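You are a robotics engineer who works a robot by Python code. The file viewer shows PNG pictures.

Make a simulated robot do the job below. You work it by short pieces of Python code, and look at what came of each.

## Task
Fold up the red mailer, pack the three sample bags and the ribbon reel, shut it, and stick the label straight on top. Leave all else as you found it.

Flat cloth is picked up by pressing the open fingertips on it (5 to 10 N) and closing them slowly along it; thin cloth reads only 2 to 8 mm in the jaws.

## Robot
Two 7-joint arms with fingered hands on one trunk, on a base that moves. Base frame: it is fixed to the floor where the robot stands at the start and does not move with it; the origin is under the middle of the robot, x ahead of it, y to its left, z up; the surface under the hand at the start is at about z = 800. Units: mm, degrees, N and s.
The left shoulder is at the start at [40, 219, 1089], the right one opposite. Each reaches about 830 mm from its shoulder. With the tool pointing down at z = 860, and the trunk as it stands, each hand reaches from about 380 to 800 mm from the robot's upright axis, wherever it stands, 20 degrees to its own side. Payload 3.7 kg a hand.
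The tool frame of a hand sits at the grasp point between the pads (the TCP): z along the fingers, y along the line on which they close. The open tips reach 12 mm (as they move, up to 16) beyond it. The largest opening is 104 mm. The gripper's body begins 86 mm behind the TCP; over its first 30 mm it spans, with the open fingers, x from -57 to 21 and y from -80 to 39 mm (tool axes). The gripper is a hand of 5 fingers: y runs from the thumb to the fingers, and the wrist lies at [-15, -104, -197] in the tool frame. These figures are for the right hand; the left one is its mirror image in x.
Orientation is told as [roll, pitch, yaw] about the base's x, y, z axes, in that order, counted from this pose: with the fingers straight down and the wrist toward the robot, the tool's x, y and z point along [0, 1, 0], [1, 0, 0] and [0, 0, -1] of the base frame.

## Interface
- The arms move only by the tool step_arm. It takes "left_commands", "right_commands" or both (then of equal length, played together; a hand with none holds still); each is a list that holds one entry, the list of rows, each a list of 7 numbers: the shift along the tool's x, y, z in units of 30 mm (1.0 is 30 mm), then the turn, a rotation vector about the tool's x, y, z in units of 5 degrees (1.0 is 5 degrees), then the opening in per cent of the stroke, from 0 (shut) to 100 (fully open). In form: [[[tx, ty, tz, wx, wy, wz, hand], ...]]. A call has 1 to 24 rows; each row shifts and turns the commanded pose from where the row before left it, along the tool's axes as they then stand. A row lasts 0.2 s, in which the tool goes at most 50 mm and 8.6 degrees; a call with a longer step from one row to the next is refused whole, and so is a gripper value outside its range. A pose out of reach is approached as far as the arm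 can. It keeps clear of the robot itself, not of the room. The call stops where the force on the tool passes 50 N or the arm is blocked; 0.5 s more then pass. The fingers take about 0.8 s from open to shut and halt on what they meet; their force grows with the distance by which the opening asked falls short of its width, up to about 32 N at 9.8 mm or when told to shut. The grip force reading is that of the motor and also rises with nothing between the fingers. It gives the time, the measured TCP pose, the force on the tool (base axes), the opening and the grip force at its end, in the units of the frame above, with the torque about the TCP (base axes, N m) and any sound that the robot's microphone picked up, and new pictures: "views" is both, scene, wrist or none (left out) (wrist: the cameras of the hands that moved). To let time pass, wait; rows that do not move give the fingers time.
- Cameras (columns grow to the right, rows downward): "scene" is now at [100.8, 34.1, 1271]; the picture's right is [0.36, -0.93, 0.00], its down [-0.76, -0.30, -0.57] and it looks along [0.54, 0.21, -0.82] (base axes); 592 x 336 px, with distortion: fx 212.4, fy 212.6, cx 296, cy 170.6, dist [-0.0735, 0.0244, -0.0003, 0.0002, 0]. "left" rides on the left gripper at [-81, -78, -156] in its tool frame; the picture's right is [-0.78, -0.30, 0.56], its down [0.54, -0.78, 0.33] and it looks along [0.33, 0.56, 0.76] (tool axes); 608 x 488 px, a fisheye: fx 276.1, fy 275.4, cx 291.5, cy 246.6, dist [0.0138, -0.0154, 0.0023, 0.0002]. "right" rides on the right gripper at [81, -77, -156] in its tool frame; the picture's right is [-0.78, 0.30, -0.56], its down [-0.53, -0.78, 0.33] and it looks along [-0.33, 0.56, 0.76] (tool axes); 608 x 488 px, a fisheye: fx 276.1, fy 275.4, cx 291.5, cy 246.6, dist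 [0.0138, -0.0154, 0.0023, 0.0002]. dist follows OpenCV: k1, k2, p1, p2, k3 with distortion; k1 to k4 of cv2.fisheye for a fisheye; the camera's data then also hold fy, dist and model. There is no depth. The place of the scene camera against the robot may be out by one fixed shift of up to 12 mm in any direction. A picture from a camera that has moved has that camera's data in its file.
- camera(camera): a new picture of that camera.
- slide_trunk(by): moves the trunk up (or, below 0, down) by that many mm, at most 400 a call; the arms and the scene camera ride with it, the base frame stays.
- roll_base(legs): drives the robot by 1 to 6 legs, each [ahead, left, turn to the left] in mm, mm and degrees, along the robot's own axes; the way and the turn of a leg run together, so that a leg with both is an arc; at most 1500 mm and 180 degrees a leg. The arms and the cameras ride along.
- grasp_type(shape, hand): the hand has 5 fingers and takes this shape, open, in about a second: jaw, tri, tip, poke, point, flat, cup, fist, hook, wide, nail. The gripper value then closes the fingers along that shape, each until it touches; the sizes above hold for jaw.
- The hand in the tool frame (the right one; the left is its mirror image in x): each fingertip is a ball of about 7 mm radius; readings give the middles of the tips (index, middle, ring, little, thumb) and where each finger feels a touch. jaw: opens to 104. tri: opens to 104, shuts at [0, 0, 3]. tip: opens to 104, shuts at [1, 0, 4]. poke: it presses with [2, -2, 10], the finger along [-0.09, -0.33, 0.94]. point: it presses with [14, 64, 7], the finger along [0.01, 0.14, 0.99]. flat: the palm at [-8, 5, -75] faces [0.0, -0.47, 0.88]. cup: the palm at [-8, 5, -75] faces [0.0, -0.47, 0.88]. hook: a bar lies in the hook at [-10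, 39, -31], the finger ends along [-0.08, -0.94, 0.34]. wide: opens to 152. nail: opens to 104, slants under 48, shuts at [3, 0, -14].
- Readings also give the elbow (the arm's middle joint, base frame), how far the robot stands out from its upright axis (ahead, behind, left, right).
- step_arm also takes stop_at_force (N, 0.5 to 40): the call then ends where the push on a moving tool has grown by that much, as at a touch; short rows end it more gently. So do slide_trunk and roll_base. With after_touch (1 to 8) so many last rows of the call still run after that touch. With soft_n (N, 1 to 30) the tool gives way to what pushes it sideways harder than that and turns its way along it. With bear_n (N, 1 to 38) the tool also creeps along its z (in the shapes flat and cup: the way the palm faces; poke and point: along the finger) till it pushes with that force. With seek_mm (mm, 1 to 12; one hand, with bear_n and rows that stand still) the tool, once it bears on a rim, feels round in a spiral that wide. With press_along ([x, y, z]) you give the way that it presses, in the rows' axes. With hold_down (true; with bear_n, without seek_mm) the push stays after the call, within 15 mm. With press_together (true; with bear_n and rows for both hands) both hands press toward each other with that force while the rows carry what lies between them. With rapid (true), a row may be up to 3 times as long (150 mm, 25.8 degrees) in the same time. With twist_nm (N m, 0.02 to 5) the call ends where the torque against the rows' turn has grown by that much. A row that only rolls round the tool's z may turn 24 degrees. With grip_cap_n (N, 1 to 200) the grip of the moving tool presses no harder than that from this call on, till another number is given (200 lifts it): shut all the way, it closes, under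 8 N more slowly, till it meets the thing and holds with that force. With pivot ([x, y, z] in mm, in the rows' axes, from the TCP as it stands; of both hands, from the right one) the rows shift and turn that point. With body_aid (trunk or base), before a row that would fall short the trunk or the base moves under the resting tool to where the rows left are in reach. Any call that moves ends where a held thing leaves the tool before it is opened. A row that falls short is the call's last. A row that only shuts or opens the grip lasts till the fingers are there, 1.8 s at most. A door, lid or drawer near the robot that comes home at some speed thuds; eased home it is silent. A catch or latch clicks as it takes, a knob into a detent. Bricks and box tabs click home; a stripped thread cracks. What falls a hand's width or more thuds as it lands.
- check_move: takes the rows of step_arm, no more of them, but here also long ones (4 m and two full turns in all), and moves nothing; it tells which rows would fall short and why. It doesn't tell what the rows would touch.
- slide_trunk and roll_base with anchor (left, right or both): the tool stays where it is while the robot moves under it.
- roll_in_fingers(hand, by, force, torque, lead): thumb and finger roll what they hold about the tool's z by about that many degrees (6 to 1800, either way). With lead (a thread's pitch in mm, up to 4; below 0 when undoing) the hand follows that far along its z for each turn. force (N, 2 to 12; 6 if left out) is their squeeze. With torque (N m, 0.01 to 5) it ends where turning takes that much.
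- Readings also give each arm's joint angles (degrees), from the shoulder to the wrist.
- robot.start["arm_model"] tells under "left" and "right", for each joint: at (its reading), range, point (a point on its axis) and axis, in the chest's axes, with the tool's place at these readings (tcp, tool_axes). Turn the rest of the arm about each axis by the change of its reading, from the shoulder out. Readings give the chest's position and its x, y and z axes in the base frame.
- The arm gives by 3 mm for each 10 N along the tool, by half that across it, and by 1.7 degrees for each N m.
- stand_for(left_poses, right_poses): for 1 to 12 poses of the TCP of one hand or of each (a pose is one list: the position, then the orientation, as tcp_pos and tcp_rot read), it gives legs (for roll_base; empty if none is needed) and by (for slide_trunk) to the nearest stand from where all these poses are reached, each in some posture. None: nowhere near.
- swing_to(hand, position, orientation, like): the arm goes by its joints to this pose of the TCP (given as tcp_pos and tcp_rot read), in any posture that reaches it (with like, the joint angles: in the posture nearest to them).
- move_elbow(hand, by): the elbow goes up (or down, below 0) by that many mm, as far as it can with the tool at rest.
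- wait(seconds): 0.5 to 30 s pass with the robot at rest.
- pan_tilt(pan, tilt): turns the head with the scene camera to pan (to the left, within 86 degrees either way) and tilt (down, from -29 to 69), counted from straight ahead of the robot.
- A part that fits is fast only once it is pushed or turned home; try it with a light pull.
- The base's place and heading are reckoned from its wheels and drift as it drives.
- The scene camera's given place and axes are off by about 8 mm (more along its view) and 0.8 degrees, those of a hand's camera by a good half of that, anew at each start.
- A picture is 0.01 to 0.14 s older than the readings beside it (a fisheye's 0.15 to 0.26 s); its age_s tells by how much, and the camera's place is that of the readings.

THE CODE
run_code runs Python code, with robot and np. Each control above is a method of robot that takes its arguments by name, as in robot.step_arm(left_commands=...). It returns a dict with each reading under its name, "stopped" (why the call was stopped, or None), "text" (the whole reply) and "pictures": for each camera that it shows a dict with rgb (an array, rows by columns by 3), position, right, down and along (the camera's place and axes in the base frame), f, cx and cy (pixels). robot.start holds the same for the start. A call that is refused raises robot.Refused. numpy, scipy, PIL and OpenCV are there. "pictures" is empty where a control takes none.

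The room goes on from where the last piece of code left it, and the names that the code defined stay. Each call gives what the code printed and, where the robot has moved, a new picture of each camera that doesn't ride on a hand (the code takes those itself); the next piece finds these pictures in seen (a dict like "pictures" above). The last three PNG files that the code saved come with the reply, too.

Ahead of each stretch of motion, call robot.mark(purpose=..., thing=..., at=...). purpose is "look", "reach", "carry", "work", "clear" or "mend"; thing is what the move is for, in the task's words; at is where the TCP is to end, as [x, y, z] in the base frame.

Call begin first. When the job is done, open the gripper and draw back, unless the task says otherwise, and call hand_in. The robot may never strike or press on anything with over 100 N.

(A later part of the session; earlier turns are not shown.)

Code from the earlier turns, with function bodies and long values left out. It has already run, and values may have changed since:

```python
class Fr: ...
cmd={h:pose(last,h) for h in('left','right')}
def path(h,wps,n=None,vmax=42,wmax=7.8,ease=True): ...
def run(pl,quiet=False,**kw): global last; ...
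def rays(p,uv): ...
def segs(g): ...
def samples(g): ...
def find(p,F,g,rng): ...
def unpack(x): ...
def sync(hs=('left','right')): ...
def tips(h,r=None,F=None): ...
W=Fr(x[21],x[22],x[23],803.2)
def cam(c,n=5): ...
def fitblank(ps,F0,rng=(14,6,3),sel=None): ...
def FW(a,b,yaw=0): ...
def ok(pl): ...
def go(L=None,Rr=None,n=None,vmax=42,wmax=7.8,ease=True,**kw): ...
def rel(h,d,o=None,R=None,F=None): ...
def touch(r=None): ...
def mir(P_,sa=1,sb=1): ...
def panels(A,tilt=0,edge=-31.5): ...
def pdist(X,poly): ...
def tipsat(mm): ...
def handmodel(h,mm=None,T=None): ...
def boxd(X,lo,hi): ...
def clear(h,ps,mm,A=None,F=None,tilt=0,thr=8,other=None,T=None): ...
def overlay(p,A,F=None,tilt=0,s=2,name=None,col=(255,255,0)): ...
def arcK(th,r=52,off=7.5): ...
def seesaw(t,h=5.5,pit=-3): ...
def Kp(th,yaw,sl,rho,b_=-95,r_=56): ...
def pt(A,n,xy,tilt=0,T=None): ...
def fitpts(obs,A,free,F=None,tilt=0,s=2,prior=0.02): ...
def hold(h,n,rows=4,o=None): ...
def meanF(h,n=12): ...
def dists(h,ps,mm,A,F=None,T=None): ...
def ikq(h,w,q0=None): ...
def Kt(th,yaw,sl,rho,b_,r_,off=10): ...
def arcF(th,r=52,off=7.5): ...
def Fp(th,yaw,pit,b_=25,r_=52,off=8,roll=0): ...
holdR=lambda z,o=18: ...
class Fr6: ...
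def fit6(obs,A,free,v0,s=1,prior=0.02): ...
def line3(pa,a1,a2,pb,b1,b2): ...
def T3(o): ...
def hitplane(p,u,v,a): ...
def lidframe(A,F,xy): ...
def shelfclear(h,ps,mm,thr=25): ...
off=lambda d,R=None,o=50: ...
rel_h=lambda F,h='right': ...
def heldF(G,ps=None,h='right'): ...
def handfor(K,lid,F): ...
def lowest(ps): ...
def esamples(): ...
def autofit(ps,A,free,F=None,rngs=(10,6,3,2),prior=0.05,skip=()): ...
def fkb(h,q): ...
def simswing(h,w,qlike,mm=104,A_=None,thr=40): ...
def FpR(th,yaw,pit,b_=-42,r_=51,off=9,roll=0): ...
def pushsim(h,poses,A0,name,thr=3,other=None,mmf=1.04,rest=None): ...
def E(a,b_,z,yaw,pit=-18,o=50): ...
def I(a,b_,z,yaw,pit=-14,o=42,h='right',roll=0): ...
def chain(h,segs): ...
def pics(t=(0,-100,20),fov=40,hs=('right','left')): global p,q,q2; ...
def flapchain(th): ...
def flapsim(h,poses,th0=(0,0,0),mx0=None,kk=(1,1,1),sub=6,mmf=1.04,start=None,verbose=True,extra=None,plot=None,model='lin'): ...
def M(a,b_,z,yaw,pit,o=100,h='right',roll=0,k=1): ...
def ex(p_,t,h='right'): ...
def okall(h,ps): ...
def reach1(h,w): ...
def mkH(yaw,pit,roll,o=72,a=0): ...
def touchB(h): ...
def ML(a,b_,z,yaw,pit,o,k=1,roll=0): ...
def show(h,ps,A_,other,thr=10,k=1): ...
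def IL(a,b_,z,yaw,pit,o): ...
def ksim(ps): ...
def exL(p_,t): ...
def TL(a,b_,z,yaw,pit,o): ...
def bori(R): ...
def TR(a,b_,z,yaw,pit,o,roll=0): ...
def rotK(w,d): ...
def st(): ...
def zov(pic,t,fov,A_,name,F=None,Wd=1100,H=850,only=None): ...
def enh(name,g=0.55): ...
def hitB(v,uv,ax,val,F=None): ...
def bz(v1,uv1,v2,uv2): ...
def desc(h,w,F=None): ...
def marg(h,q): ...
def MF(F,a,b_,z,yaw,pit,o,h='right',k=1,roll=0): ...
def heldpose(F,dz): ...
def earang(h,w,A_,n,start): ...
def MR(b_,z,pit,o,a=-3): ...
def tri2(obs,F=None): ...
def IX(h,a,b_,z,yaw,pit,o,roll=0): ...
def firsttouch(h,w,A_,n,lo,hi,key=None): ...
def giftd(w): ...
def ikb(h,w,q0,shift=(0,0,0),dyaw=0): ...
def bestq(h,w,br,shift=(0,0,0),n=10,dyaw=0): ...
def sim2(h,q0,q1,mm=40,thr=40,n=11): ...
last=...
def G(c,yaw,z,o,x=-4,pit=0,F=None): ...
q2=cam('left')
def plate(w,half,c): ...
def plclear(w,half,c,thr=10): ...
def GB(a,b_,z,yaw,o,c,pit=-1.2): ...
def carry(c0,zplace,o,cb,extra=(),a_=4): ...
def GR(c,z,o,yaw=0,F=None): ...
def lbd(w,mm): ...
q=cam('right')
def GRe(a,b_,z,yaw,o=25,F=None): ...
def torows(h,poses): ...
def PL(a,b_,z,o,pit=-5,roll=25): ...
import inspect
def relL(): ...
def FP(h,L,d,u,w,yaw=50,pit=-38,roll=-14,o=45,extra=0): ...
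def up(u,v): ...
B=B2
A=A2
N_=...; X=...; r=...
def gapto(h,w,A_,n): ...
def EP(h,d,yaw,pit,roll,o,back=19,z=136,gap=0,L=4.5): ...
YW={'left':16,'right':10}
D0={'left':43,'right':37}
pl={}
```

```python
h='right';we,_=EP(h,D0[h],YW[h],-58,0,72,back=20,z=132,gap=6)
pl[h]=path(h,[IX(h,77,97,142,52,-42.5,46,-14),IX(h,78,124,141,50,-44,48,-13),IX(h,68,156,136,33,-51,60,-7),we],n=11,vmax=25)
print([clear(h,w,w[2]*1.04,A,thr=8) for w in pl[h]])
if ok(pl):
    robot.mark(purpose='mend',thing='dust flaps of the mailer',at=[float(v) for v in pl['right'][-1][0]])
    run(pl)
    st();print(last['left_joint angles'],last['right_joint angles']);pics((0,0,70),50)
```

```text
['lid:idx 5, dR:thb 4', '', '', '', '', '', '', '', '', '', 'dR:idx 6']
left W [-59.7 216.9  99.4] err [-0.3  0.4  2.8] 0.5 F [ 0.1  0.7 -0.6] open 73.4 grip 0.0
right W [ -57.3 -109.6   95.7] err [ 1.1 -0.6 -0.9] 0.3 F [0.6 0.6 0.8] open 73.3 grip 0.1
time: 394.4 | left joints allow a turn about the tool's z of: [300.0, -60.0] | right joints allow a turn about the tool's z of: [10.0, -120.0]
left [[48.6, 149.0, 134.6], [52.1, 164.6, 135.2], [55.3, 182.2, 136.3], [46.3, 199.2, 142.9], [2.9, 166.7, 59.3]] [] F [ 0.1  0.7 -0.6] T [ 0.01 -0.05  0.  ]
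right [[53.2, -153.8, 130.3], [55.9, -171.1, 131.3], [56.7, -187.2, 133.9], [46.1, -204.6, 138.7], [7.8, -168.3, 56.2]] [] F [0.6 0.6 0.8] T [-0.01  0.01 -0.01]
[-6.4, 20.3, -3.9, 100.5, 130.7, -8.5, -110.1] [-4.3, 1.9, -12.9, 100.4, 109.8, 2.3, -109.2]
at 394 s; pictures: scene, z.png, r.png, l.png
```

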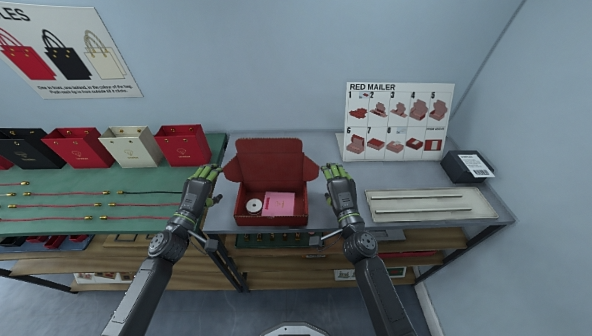

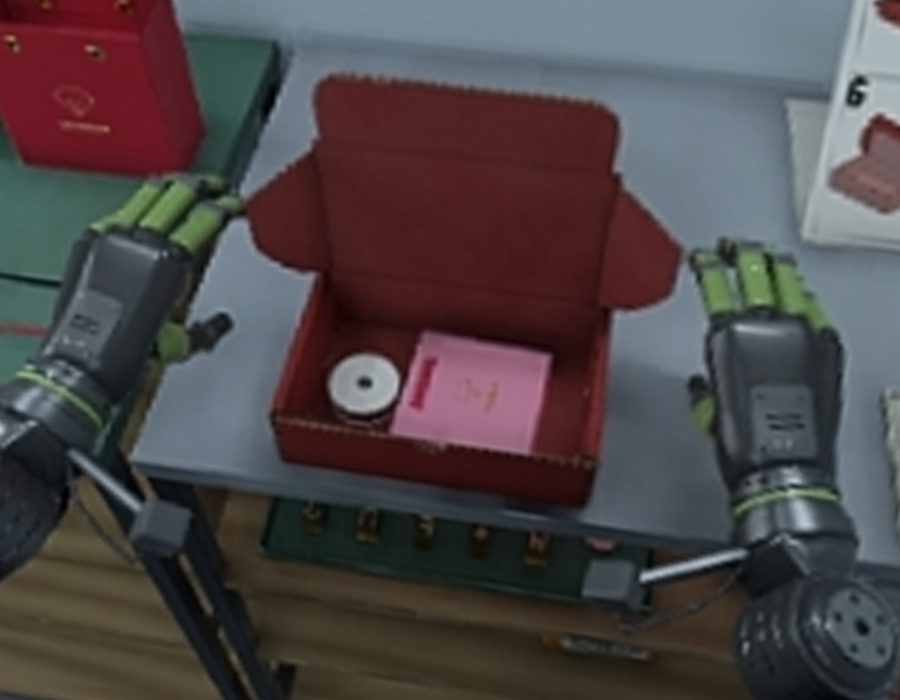

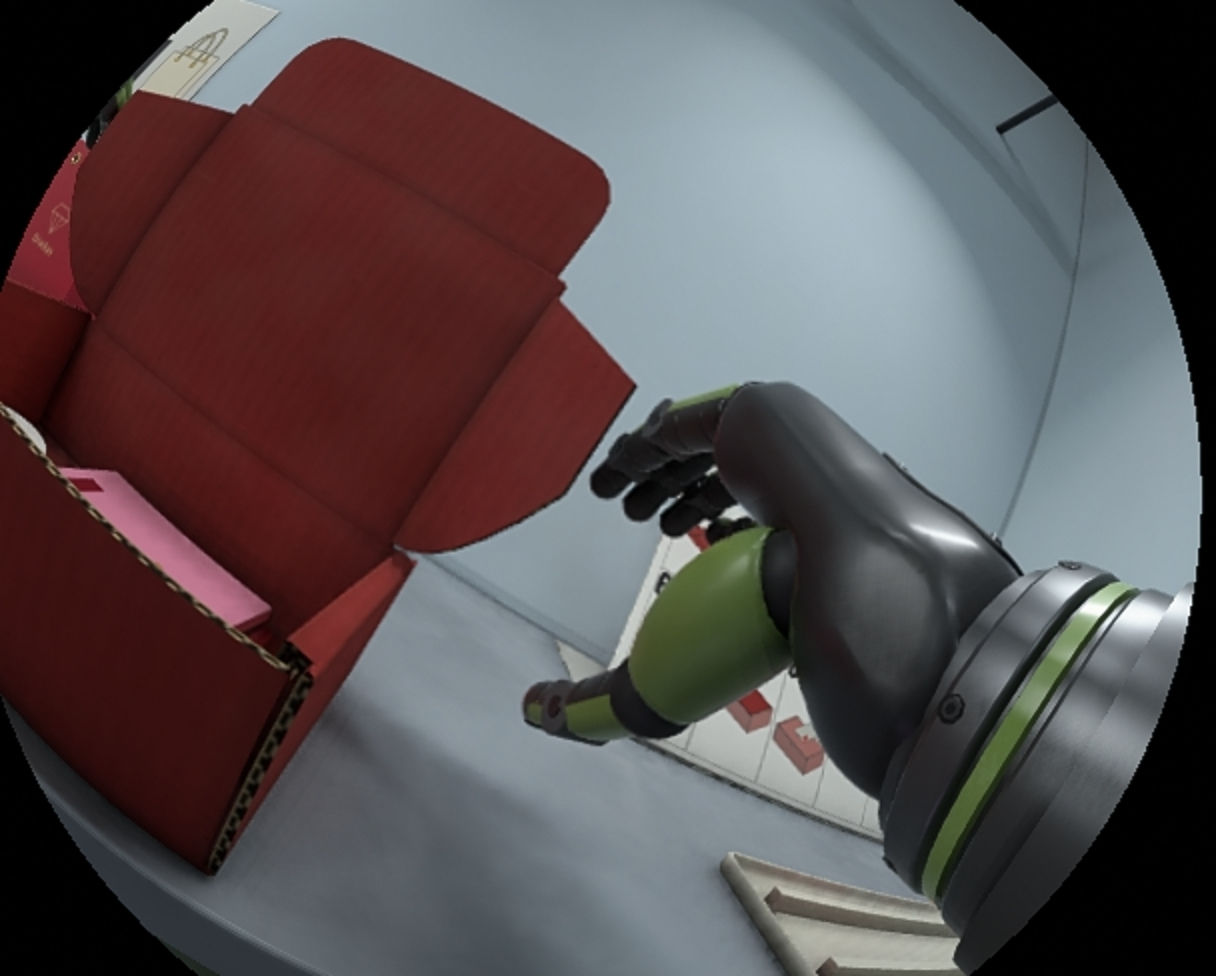

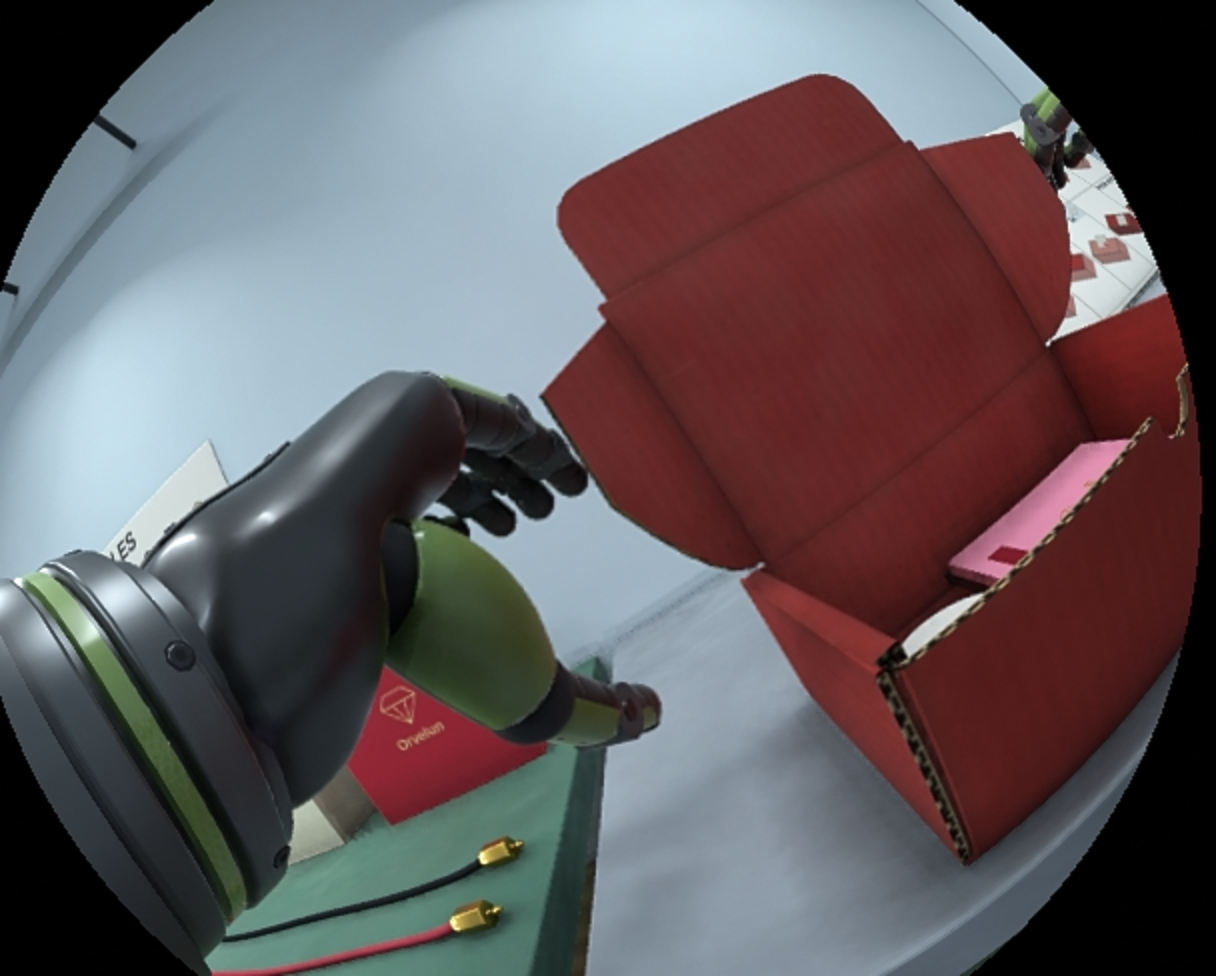

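```python
obs=[(q,'dR',(233,-152),637,386),(q,'dR',(186,-152),565,495),(q,'lid',(259,-97.5),565,286),(q,'lid',(259,97.5),245,104),(q,'dL',(233,152),138,91),(q,'oR',(67.5,-171.5),417,563),(q,'oR',(-67.5,-171.5),311,674),(q,'oR',(-67.5,-108.5),214,876),
(q2,'dL',(233,152),540,397),(q2,'dL',(186,152),609,506),(q2,'lid',(259,97.5),599,307),(q2,'lid',(259,-97.5),910,141),(q2,'dR',(233,-152),1012,132),(q2,'oL',(67.5,171.5),741,581),(q2,'oL',(-67.5,171.5),877,662),(q2,'oL',(-67.5,108.5),967,864)]
A2,B2,_=fitpts(obs,A,['a','b','yaw','lid','dL','dR'],s=2,prior=0.002)
B=B2;A=A2
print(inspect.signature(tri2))
for nm,o1,o2 in (('dR top',(637,386),(1012,132)),('dL top',(138,91),(540,397)),('lid R',(565,286),(910,141)),('lid L',(245,104),(599,307))):
    print(nm,tri2([(q,(o1[0]+.5)/2-.5,(o1[1]+.5)/2-.5),(q2,(o2[0]+.5)/2-.5,(o2[1]+.5)/2-.5)],B))
print(np.round(panels(A)[0]['dR'],1),np.round(panels(A)[0]['dL'],1))
st();print(W.inv(np.array(last['left_elbow'])),W.inv(np.array(last['right_elbow'])))
```

```text
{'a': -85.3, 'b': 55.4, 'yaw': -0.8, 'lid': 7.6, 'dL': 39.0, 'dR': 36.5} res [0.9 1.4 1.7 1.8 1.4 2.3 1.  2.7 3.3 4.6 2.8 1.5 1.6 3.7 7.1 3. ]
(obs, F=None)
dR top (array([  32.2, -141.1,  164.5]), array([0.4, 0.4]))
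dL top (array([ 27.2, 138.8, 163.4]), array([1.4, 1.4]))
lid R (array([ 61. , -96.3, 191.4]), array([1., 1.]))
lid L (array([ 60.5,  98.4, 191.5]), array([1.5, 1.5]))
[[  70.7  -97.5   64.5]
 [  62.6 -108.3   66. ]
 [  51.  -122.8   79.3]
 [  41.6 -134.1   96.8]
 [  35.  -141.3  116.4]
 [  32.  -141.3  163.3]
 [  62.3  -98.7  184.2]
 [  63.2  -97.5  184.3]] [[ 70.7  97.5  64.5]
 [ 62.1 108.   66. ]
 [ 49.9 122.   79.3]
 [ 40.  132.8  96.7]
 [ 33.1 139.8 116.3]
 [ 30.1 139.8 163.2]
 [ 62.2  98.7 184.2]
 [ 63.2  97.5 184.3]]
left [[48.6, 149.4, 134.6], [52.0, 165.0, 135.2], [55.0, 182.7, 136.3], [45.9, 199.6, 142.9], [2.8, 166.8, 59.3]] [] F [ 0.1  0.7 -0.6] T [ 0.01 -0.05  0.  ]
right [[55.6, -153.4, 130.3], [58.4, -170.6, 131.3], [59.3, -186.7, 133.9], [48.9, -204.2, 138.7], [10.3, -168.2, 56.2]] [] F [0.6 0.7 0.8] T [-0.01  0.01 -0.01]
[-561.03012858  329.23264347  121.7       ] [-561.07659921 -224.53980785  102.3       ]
at 394 s; pictures: none, as the robot has not moved
```

```python
A['dL']=41.5;sync()
def sq(h,d,gap=0):
    yw=np.interp(d,[50,62,76,92],[YW[h],max(YW[h],14),21,30]);pt_=np.interp(d,[62,76,92],[-58,-56,-52]);rl=np.interp(d,[62,76,92],[0,-3,-9])
    return EP(h,d,yw,pt_,rl,72,back=np.interp(d,[40,92],[20,18]),z=np.interp(d,[62,92],[133,137]),gap=gap,L=4)[0]
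pl={};full={}
for h in ('left','right'):
    wps=[sq(h,D0[h]),sq(h,50,-0.3),sq(h,60,-0.7),sq(h,70,-1)]
    pl[h]=path(h,wps,n=8)
    for w in wps+[sq(h,80,-1),sq(h,92,-2)]: print(h,desc(h,w))
    full[h]=pl[h]+[sq(h,80,-1),sq(h,92,-2)]+[FP(h,L,92,76,36,np.interp(L,[4,54],[30,36]),np.interp(L,[4,54],[-52,-42]),np.interp(L,[4,54],[-9,-13]),72,2) for L in (15,30,42,54)]
    print([clear(h,w,75,dict(A,lid=58,dL=92,dR=92),thr=8) for w in full[h][-1:]],desc(h,full[h][-1]))
print(ok(full))
if ok(pl):
    robot.mark(purpose='work',thing='dust flaps of the mailer',at=[float(v) for v in pl['right'][-1][0]])
    run(pl)
    st();print(last['left_joint angles'],last['right_joint angles']);pics((0,0,70),50)
```

```text
left idx [ 48. 142. 133.] mid [ 53. 158. 133.] thb [  3. 161.  58.] ori [  0. -58. -16.] o 72
left idx [ 43. 137. 133.] mid [ 48. 153. 133.] thb [ -1. 156.  58.] ori [  0. -58. -16.] o 72
left idx [ 37. 129. 133.] mid [ 43. 145. 133.] thb [ -7. 148.  58.] ori [  0. -58. -16.] o 72
left idx [ 33. 118. 134.] mid [ 39. 134. 133.] thb [-12. 140.  60.] ori [ -2. -57. -19.] o 72
left idx [ 30. 110. 135.] mid [ 38. 125. 134.] thb [-15. 136.  63.] ori [ -4. -55. -23.] o 72
left idx [ 29. 102. 137.] mid [ 39. 114. 135.] thb [-16. 134.  67.] ori [ -9. -52. -30.] o 72
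['oL:mid 6, sL:mid 6, dL:idx -2'] idx [-12. 102.  78.] mid [  0. 113.  75.] thb [-62. 145.  19.] ori [-13. -42. -36.] o 72
right idx [  52. -148.  133.] mid [  56. -164.  133.] thb [   6. -162.   58.] ori [  0. -58.  10.] o 72
right idx [  43. -139.  133.] mid [  47. -155.  133.] thb [  -3. -153.   58.] ori [  0. -58.  10.] o 72
right idx [  37. -130.  133.] mid [  42. -146.  133.] thb [  -8. -146.   58.] ori [  0. -58.  13.] o 72
right idx [  33. -119.  134.] mid [  39. -134.  133.] thb [ -12. -139.   60.] ori [  2. -57.  18.] o 72
right idx [  30. -110.  135.] mid [  38. -125.  134.] thb [ -15. -136.   63.] ori [  4. -55.  23.] o 72
right idx [  29. -102.  137.] mid [  39. -114.  135.] thb [ -16. -134.   67.] ori [  9. -52.  30.] o 72
['oR:mid 6, sR:mid 6, dR:idx -2'] idx [ -12. -102.   78.] mid [   0. -113.   75.] thb [ -62. -145.   19.] ori [ 13. -42.  36.] o 72
True
left W [-70.1 186.5  97.8] err [ 3.9 -1.4 -1.3] 0.2 F [-0.1  0.6  0.3] open 73.6 grip 0.0
right W [-77.7 -78.6  99.2] err [ 0.3 -1.4  0.1] 0.4 F [ 0.7 -1.2 -0.8] open 74.1 grip 0.1
time: 396.5 | left_touch: [[-13.8, 47.1, -16.8], -, -, -, -] | right_touch: [[14.2, 47.1, -19.6], -, -, -, -] | left joints allow a turn about the tool's z of: [300.0, -70.0] | right joints allow a turn about the tool's z of: [30.0, -310.0]
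left [[38.4, 116.7, 132.3], [43.2, 132.0, 132.8], [47.7, 149.3, 133.8], [40.3, 166.9, 140.6], [-7.8, 138.0, 58.3]] [[19.8, 115.0, 146.6], None, None, None, None] F [-0.1  0.6  0.3] T [-0.04  0.01  0.03]
right [[34.2, -119.8, 134.6], [39.0, -136.1, 134.1], [42.3, -152.0, 136.4], [34.6, -170.8, 141.3], [-10.8, -140.0, 60.1]] [[13.8, -118.2, 149.6], None, None, None, None] F [ 0.7 -1.2 -0.8] T [ 0.08 -0.01  0.  ]
[-6.4, 24.1, -9.3, 102.7, 130.1, -6.9, -106.5] [-2.2, 13.0, -23.8, 103.4, 117.0, 6.8, -105.6]
at 396 s; pictures: scene, z.png, r.png, l.png
```

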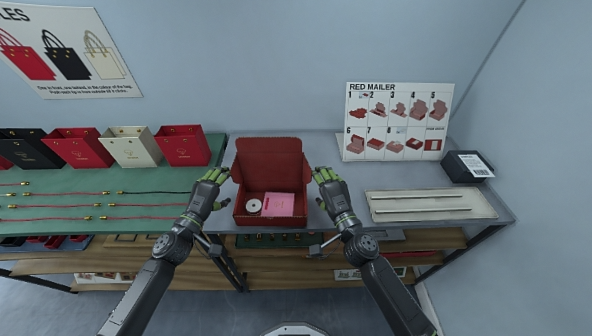

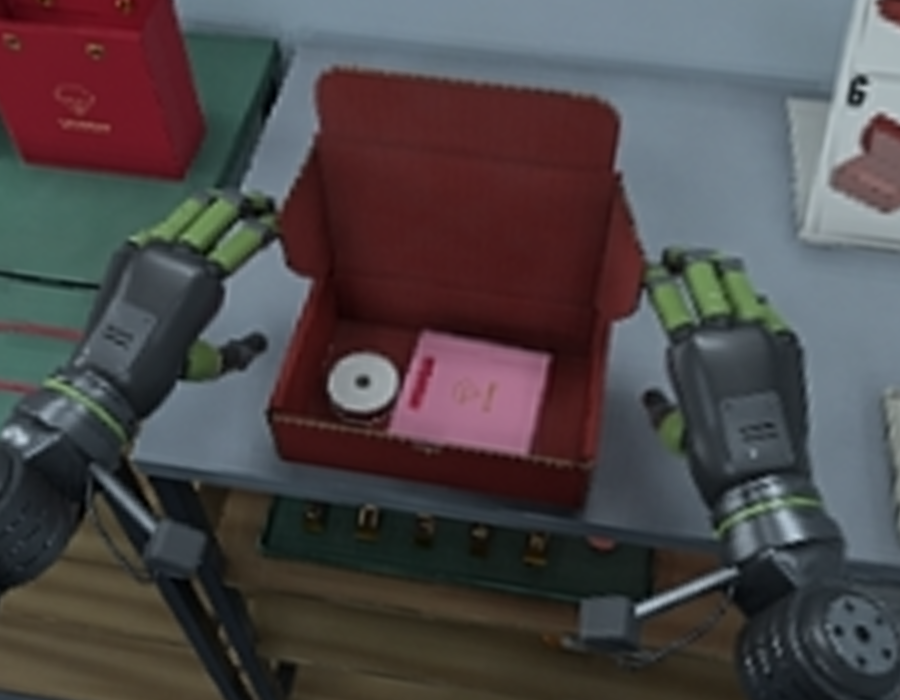

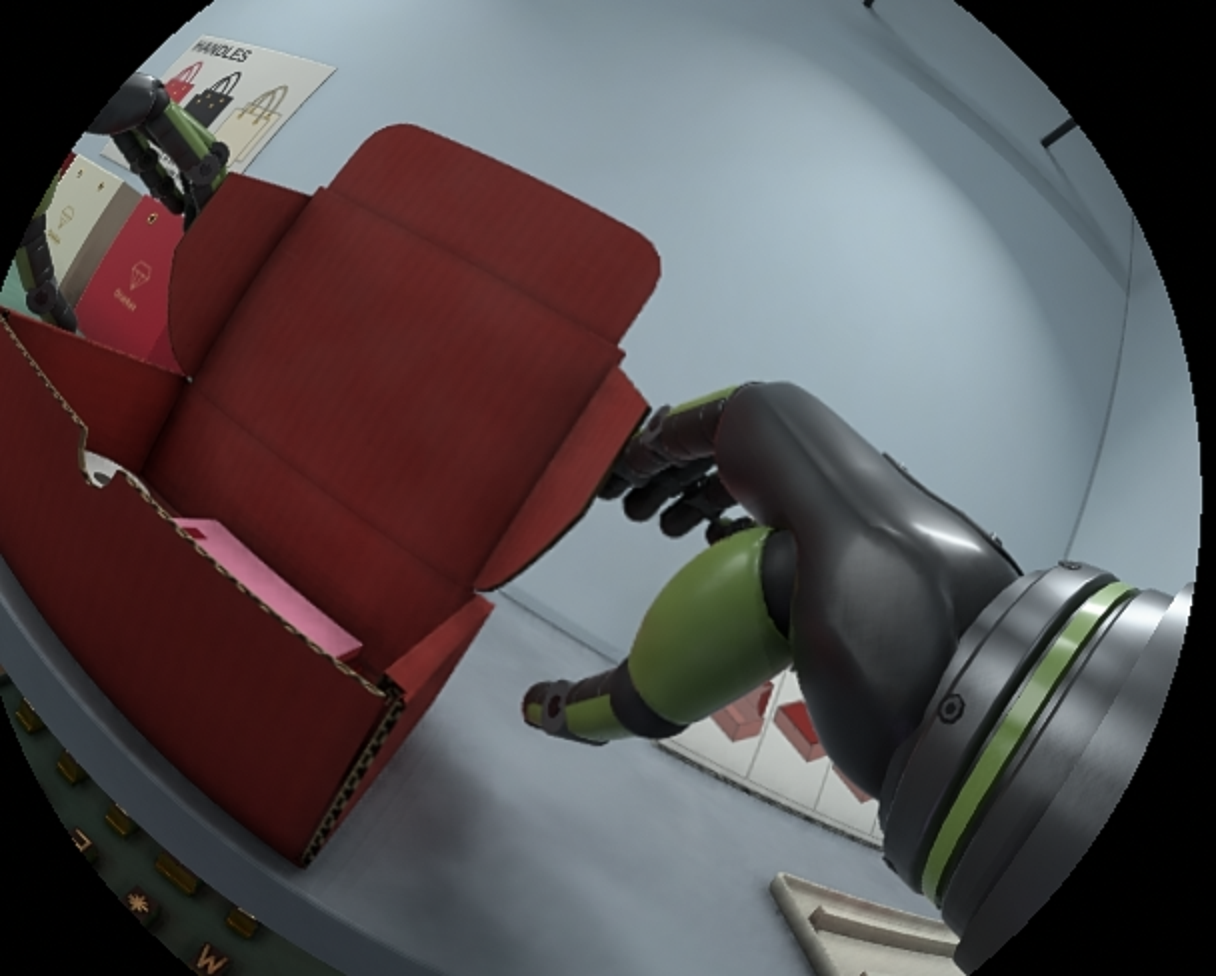

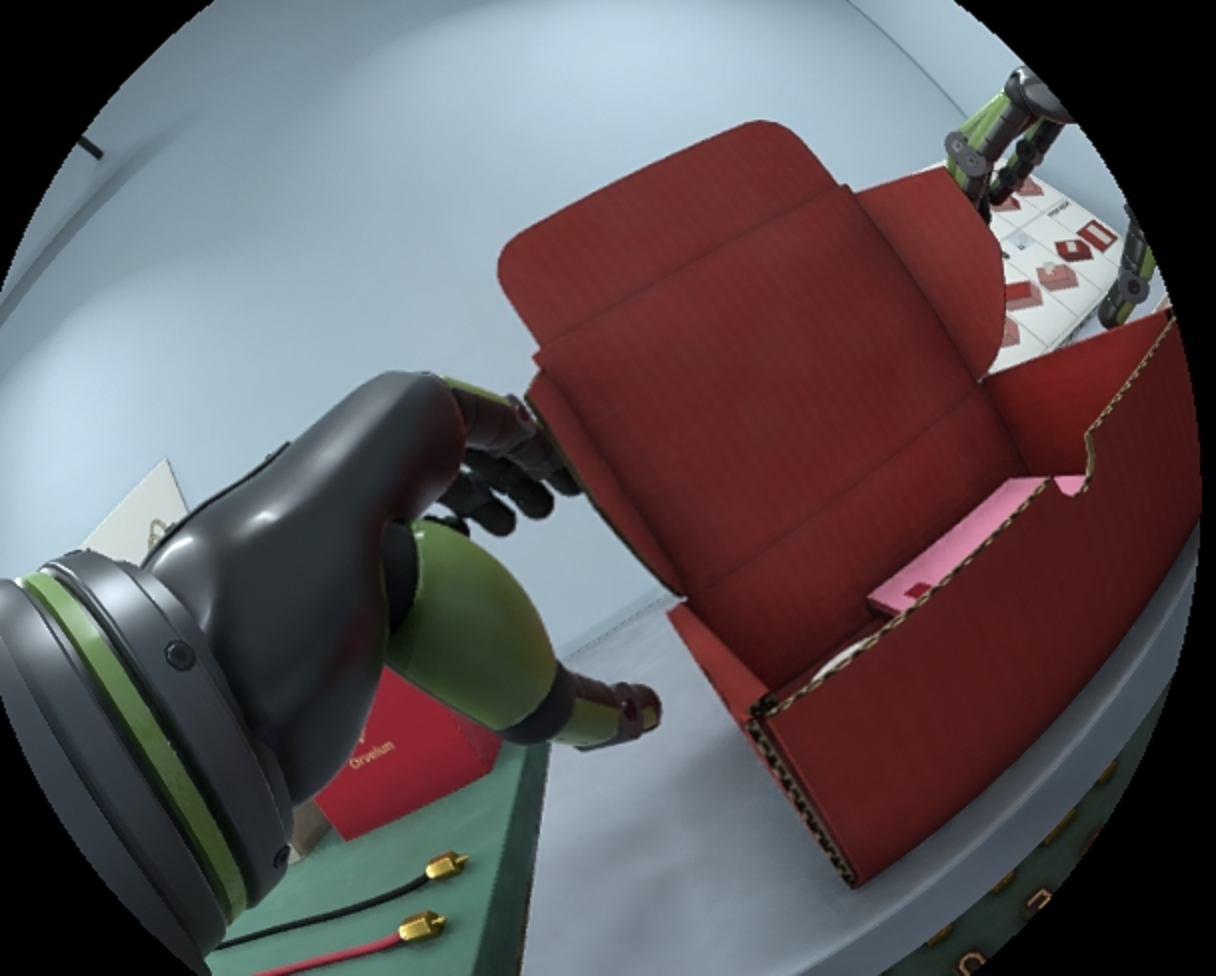

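```python
sync()
pl={}
for h in ('left','right'):
    pl[h]=path(h,[sq(h,80,-0.7),sq(h,92,-1.2)],n=5)
if ok(pl):
    robot.mark(purpose='work',thing='dust flaps of the mailer',at=[float(v) for v in pl['right'][-1][0]])
    run(pl)
    st();print(last['left_joint angles'],last['right_joint angles']);pics((0,0,70),50)
```

```text
left W [-79.8 179.3 102.5] err [-3.   1.5 -1.4] 0.5 F [-0.1  3.2 -0.5] open 73.7 grip 0.1
right W [-81.1 -67.  103.3] err [-0.8  0.1 -0.6] 0.4 F [ 0.5 -3.4 -0.3] open 73.5 grip 0.0
time: 398.0 | left_touch: [[-9.8, 47.5, 11.1], -, -, -, -] | right_touch: [[10.3, 47.8, 11.0], -, -, -, -] | left joints allow a turn about the tool's z of: [290.0, -70.0] | right joints allow a turn about the tool's z of: [110.0, -300.0]
left [[27.4, 103.4, 134.9], [36.4, 116.7, 134.1], [45.7, 132.0, 133.7], [44.4, 151.1, 140.4], [-19.0, 135.7, 65.1]] [[30.1, 95.9, 134.0], None, None, None, None] F [-0.1  3.2 -0.5] T [-0.01 -0.01  0.09]
right [[28.9, -101.8, 136.6], [38.5, -115.8, 134.8], [46.8, -129.8, 135.8], [46.1, -150.1, 140.4], [-15.9, -133.8, 66.3]] [[31.8, -93.7, 135.3], None, None, None, None] F [ 0.5 -3.4 -0.3] T [ 0.08  0.04 -0.09]
[1.8, 41.0, -19.2, 98.9, 139.3, -16.6, -95.1] [13.1, 33.6, -39.9, 101.5, 135.6, 1.7, -95.7]
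at 398 s; pictures: scene, z.png, r.png, l.png
```

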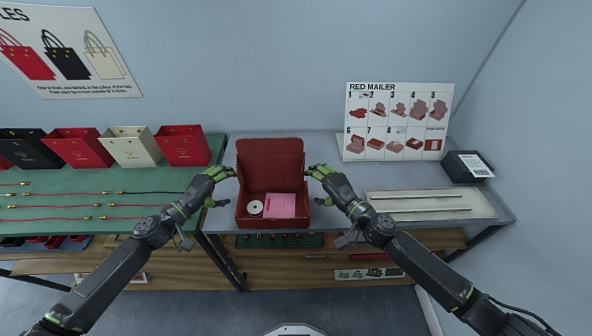

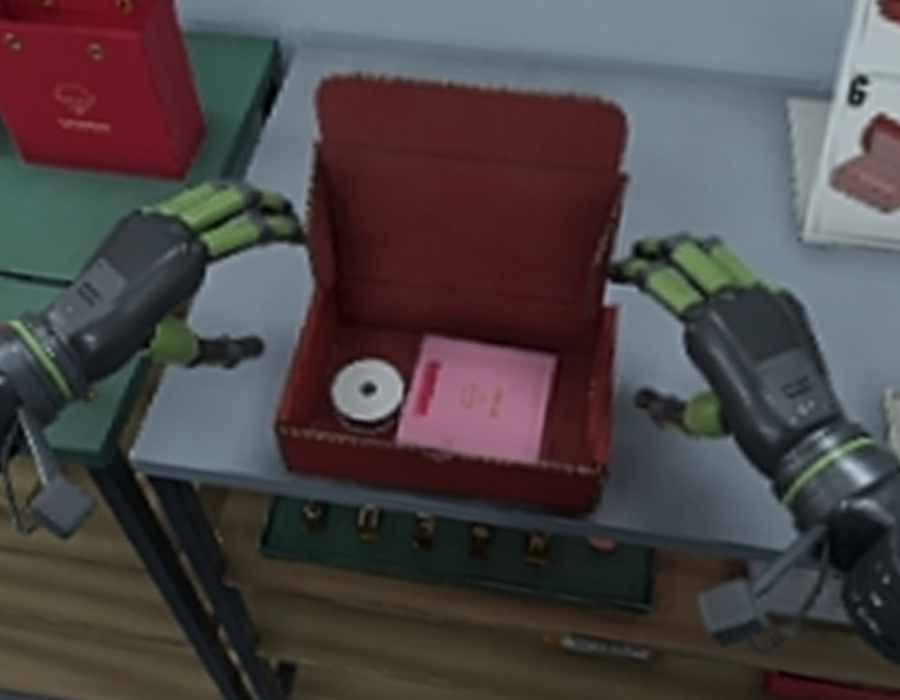

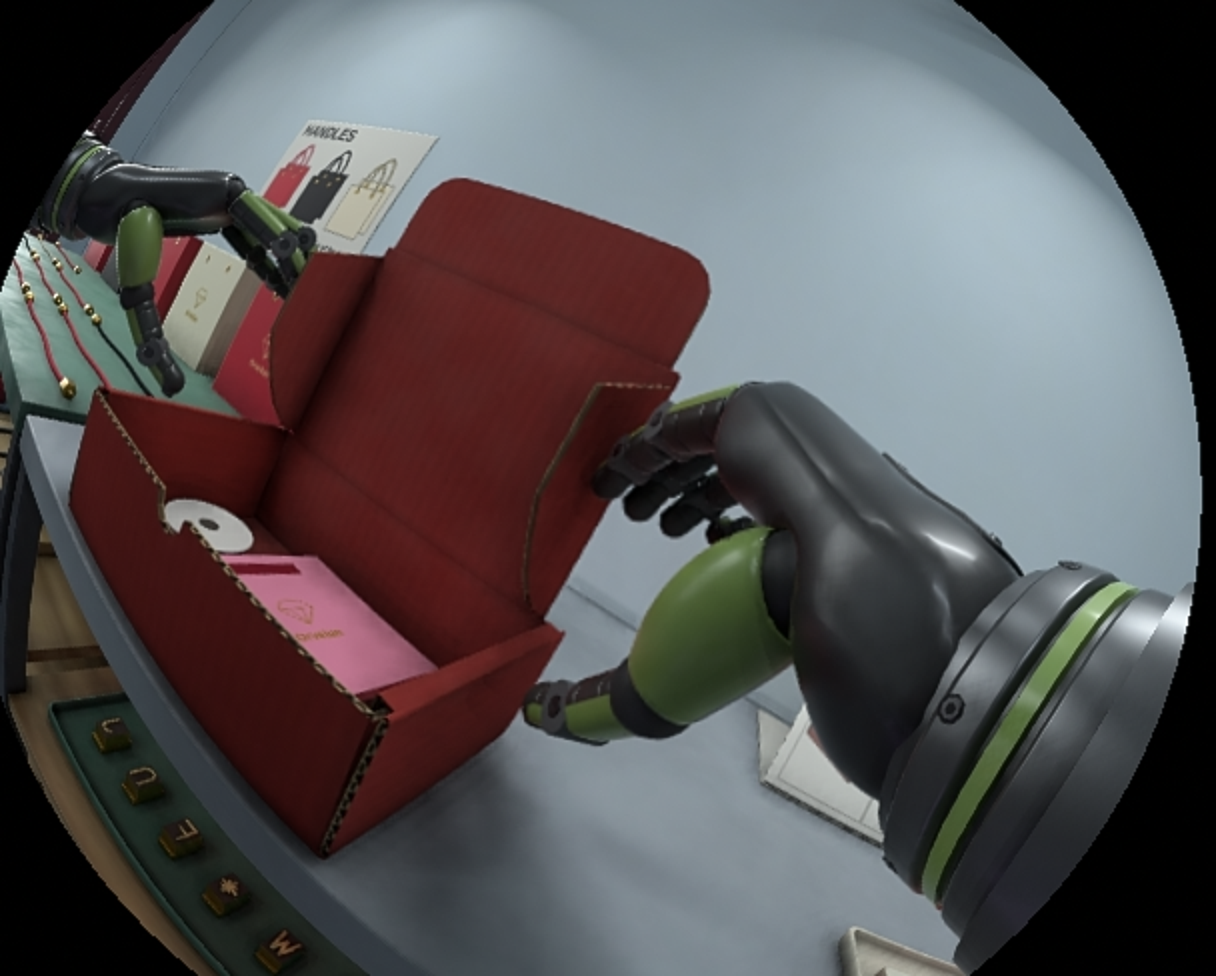

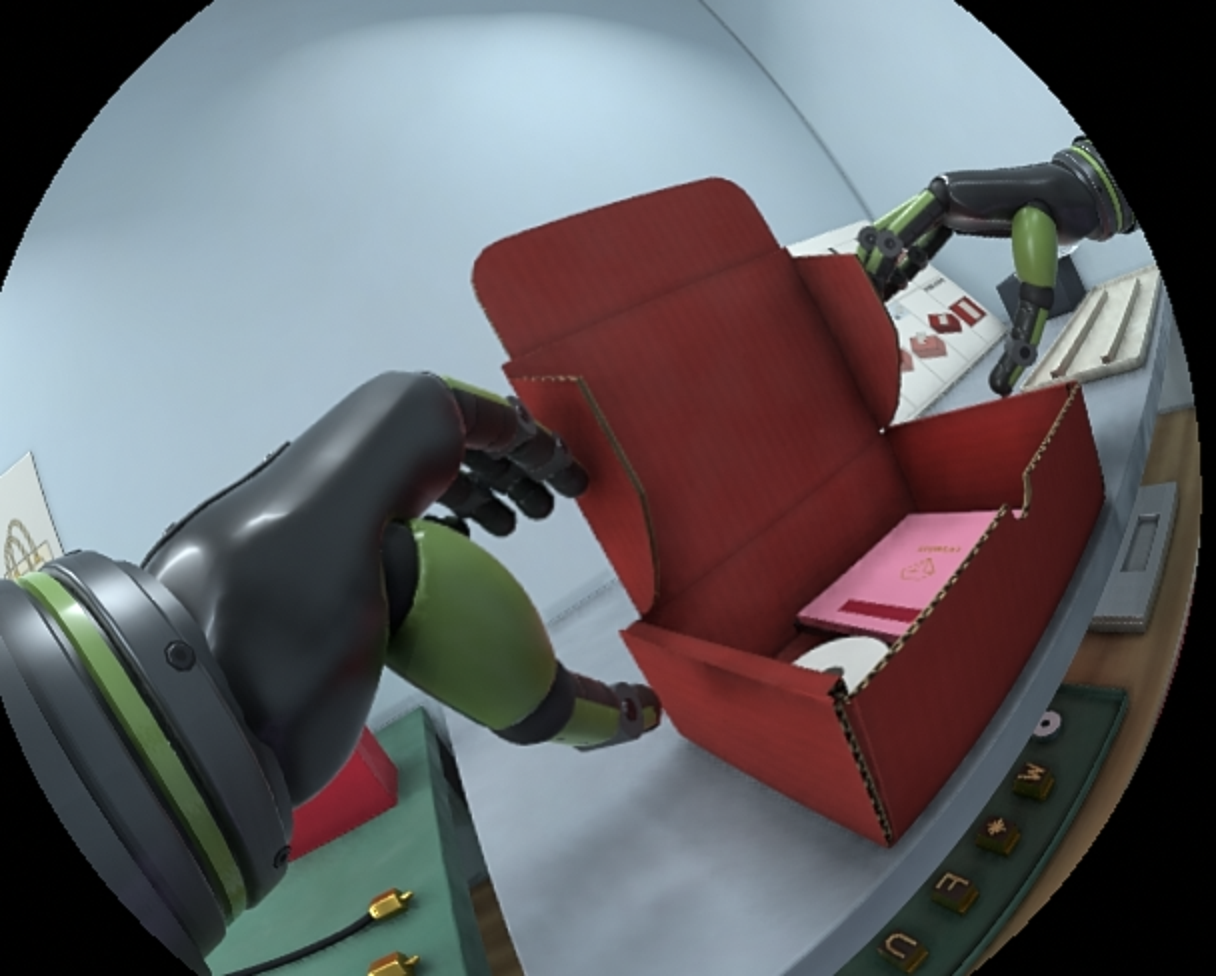

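```python
obs=[(q,'dR',(233,-152),598,386),(q,'dR',(186,-152),541,488),(q,'lid',(259,-97.5),680,373),(q,'lid',(259,97.5),389,249),(q,'dL',(233,152),314,253),(q,'oR',(67.5,-171.5),564,633),(q,'oR',(-67.5,-171.5),388,713),(q,'oR',(-67.5,-108.5),324,856),(q,'oL',(-67.5,171.5),97,390),(q,'oL',(-67.5,108.5),69,503),
(q2,'dL',(233,152),582,378),(q2,'dL',(186,152),644,492),(q2,'lid',(259,97.5),503,366),(q2,'lid',(259,-97.5),786,247),(q2,'dR',(233,-152),856,255),(q2,'oL',(67.5,171.5),620,633),(q2,'oL',(-67.5,171.5),833,693),(q2,'oL',(-67.5,108.5),890,848),(q2,'oR',(-67.5,-171.5),1079,382),(q2,'oR',(-67.5,-108.5),1105,497)]
A2,B2,_=fitpts(obs,dict(A,dL=92,dR=92),['a','b','yaw','lid','dL','dR'],s=2,prior=0.002)
B=B2;A=A2
def T2(o1,o2): return tri2([(q,(o1[0]+.5)/2-.5,(o1[1]+.5)/2-.5),(q2,(o2[0]+.5)/2-.5,(o2[1]+.5)/2-.5)],B)
for nm,o1,o2 in (('dR top',(598,386),(856,255)),('dL top',(314,253),(582,378)),('lid R',(680,373),(786,247)),('lid L',(389,249),(503,366)),('FR top',(388,713),(1079,382)),('FL top',(97,390),(833,693)),('notch R',(189,521),(1019,511)),):
    print(nm,T2(o1,o2))
st()
```

```text
{'a': -90.7, 'b': 51.5, 'yaw': 0.6, 'lid': 6.5, 'dL': 95.3, 'dR': 101.5} res [ 6.1 10.6  5.6  3.4  4.8  2.7  2.7  2.4  1.8  0.9  9.   9.4  6.6  5.6
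  5.8  3.7  5.3  1.   3.7  0.2]
dR top (array([  8. , -85.8, 167.3]), array([0.8, 0.8]))
dL top (array([  7.3,  91.2, 167.6]), array([0.7, 0.7]))
lid R (array([ 58.4, -97.1, 195.5]), array([0.5, 0.5]))
lid L (array([ 59.8,  96.8, 194.9]), array([1.1, 1.1]))
FR top (array([ -70.7, -108.7,   63.9]), array([1.6, 1.6]))
FL top (array([-68.5, 106.9,  63.2]), array([1.9, 1.9]))
notch R (array([-66.3,  -3.1,  55. ]), array([3.1, 3.1]))
left [[35.4, 106.6, 134.9], [44.6, 119.7, 134.1], [54.3, 134.8, 133.7], [53.5, 153.9, 140.4], [-10.3, 140.0, 65.1]] [[37.9, 99.0, 134.0], None, None, None, None] F [-0.   3.2 -0.5] T [-0.01 -0.01  0.09]
right [[31.9, -98.6, 136.6], [41.1, -112.8, 134.8], [49.1, -127.0, 135.8], [47.9, -147.3, 140.4], [-13.7, -129.5, 66.3]] [[35.0, -90.6, 135.3], None, None, None, None] F [ 0.4 -3.4 -0.3] T [ 0.09  0.04 -0.09]
at 398 s; pictures: none, as the robot has not moved
```

```python
def tipof(h,w): return B.inv(w[0]+w[1]@(tipsat(w[2]*1.04)[0]*([-1,1,1] if h=='left' else 1)))
T0={h:tipof(h,(cmd[h][0],cmd[h][1],72)) for h in ('left','right')}
print(T0)
def CR(h,L,inn=0):
    ph=np.radians(24+L);da=71-78*np.sin(ph)-33.6;dz=63+78*np.cos(ph)-135.7
    t=T0[h];f=(L-3)/51
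    return IX(h,t[0]+da,abs(t[1])-inn,t[2]+dz,30+4*f+(1.4 if h=='left' else -1.4),-52+7*f,72,-9-3*f)
pl={h:path(h,[CR(h,6),CR(h,14,0.2),CR(h,22,0.3),CR(h,30,0.4)],n=8) for h in ('left','right')}
for h in pl: print(desc(h,(cmd[h][0],cmd[h][1],72)),'->',desc(h,pl[h][0]),'->',desc(h,pl[h][-1]),'->',desc(h,CR(h,54)))
if ok(pl):
    robot.mark(purpose='work',thing='lid of the mailer',at=[float(v) for v in pl['right'][-1][0]])
    run(pl)
    st();print(last['left_joint angles'],last['right_joint angles']);pics((0,0,70),50)
```

```text
{'left': array([ 36.52650674, 105.78723857, 137.        ]), 'right': array([ 31.5530534, -99.3484352, 137.       ])}
idx [ 37. 106. 137.] mid [ 48. 118. 135.] thb [ -7. 139.  67.] ori [ -9. -52. -31.] o 72 -> idx [ 36. 106. 134.] mid [ 47. 118. 132.] thb [ -8. 140.  65.] ori [ -9. -52. -32.] o 72 -> idx [ 11. 105. 110.] mid [ 23. 117. 108.] thb [-35. 143.  44.] ori [-11. -48. -34.] o 72 -> idx [ -2. 106.  81.] mid [ 10. 117.  78.] thb [-50. 147.  18.] ori [-12. -45. -35.] o 72
idx [ 32. -99. 137.] mid [  42. -112.  135.] thb [ -14. -131.   67.] ori [  9. -52.  29.] o 72 -> idx [ 31. -99. 134.] mid [  42. -112.  132.] thb [ -14. -131.   65.] ori [  9. -52.  29.] o 72 -> idx [  6. -99. 110.] mid [  17. -111.  108.] thb [ -42. -134.   44.] ori [ 11. -48.  31.] o 72 -> idx [ -7. -99.  81.] mid [   4. -111.   78.] thb [ -57. -138.   18.] ori [ 12. -45.  33.] o 72
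left W [-106.   179.1   77.6] err [-2.7  0.  -1.3] 0.2 F [-0.1  1.9  0.6] open 74.0 grip 0.0
right W [-107.6  -68.    79.6] err [-0.7  0.9  0.7] 0.3 F [-1.1 -1.2 -0.5] open 73.5 grip 0.0
time: 400.3 | left_touch: [[-10.1, 48.4, 11.6], -, -, -, -] | right_touch: [[9.4, 47.7, 10.9], -, -, -, -] | left joints allow a turn about the tool's z of: [290.0, -70.0] | right joints allow a turn about the tool's z of: [120.0, -300.0]
left [[9.4, 104.4, 108.2], [19.5, 116.9, 107.1], [30.1, 131.3, 106.5], [30.9, 150.3, 113.6], [-37.7, 142.4, 41.8]] [[11.9, 95.9, 107.3], None, None, None, None] F [-0.1  1.9  0.6] T [-0.03 -0.01  0.02]
right [[6.1, -97.4, 111.1], [16.0, -111.1, 109.0], [24.8, -124.8, 109.7], [26.9, -143.2, 116.0], [-41.7, -132.1, 44.2]] [[9.1, -90.0, 109.4], None, None, None, None] F [-1.1 -1.2 -0.5] T [ 0.09 -0.   -0.08]
[-1.0, 42.8, -19.5, 98.4, 138.5, -20.3, -94.1] [11.1, 36.3, -41.4, 102.0, 135.3, -0.6, -93.8]
at 400 s; pictures: scene, z.png, r.png, l.png
```

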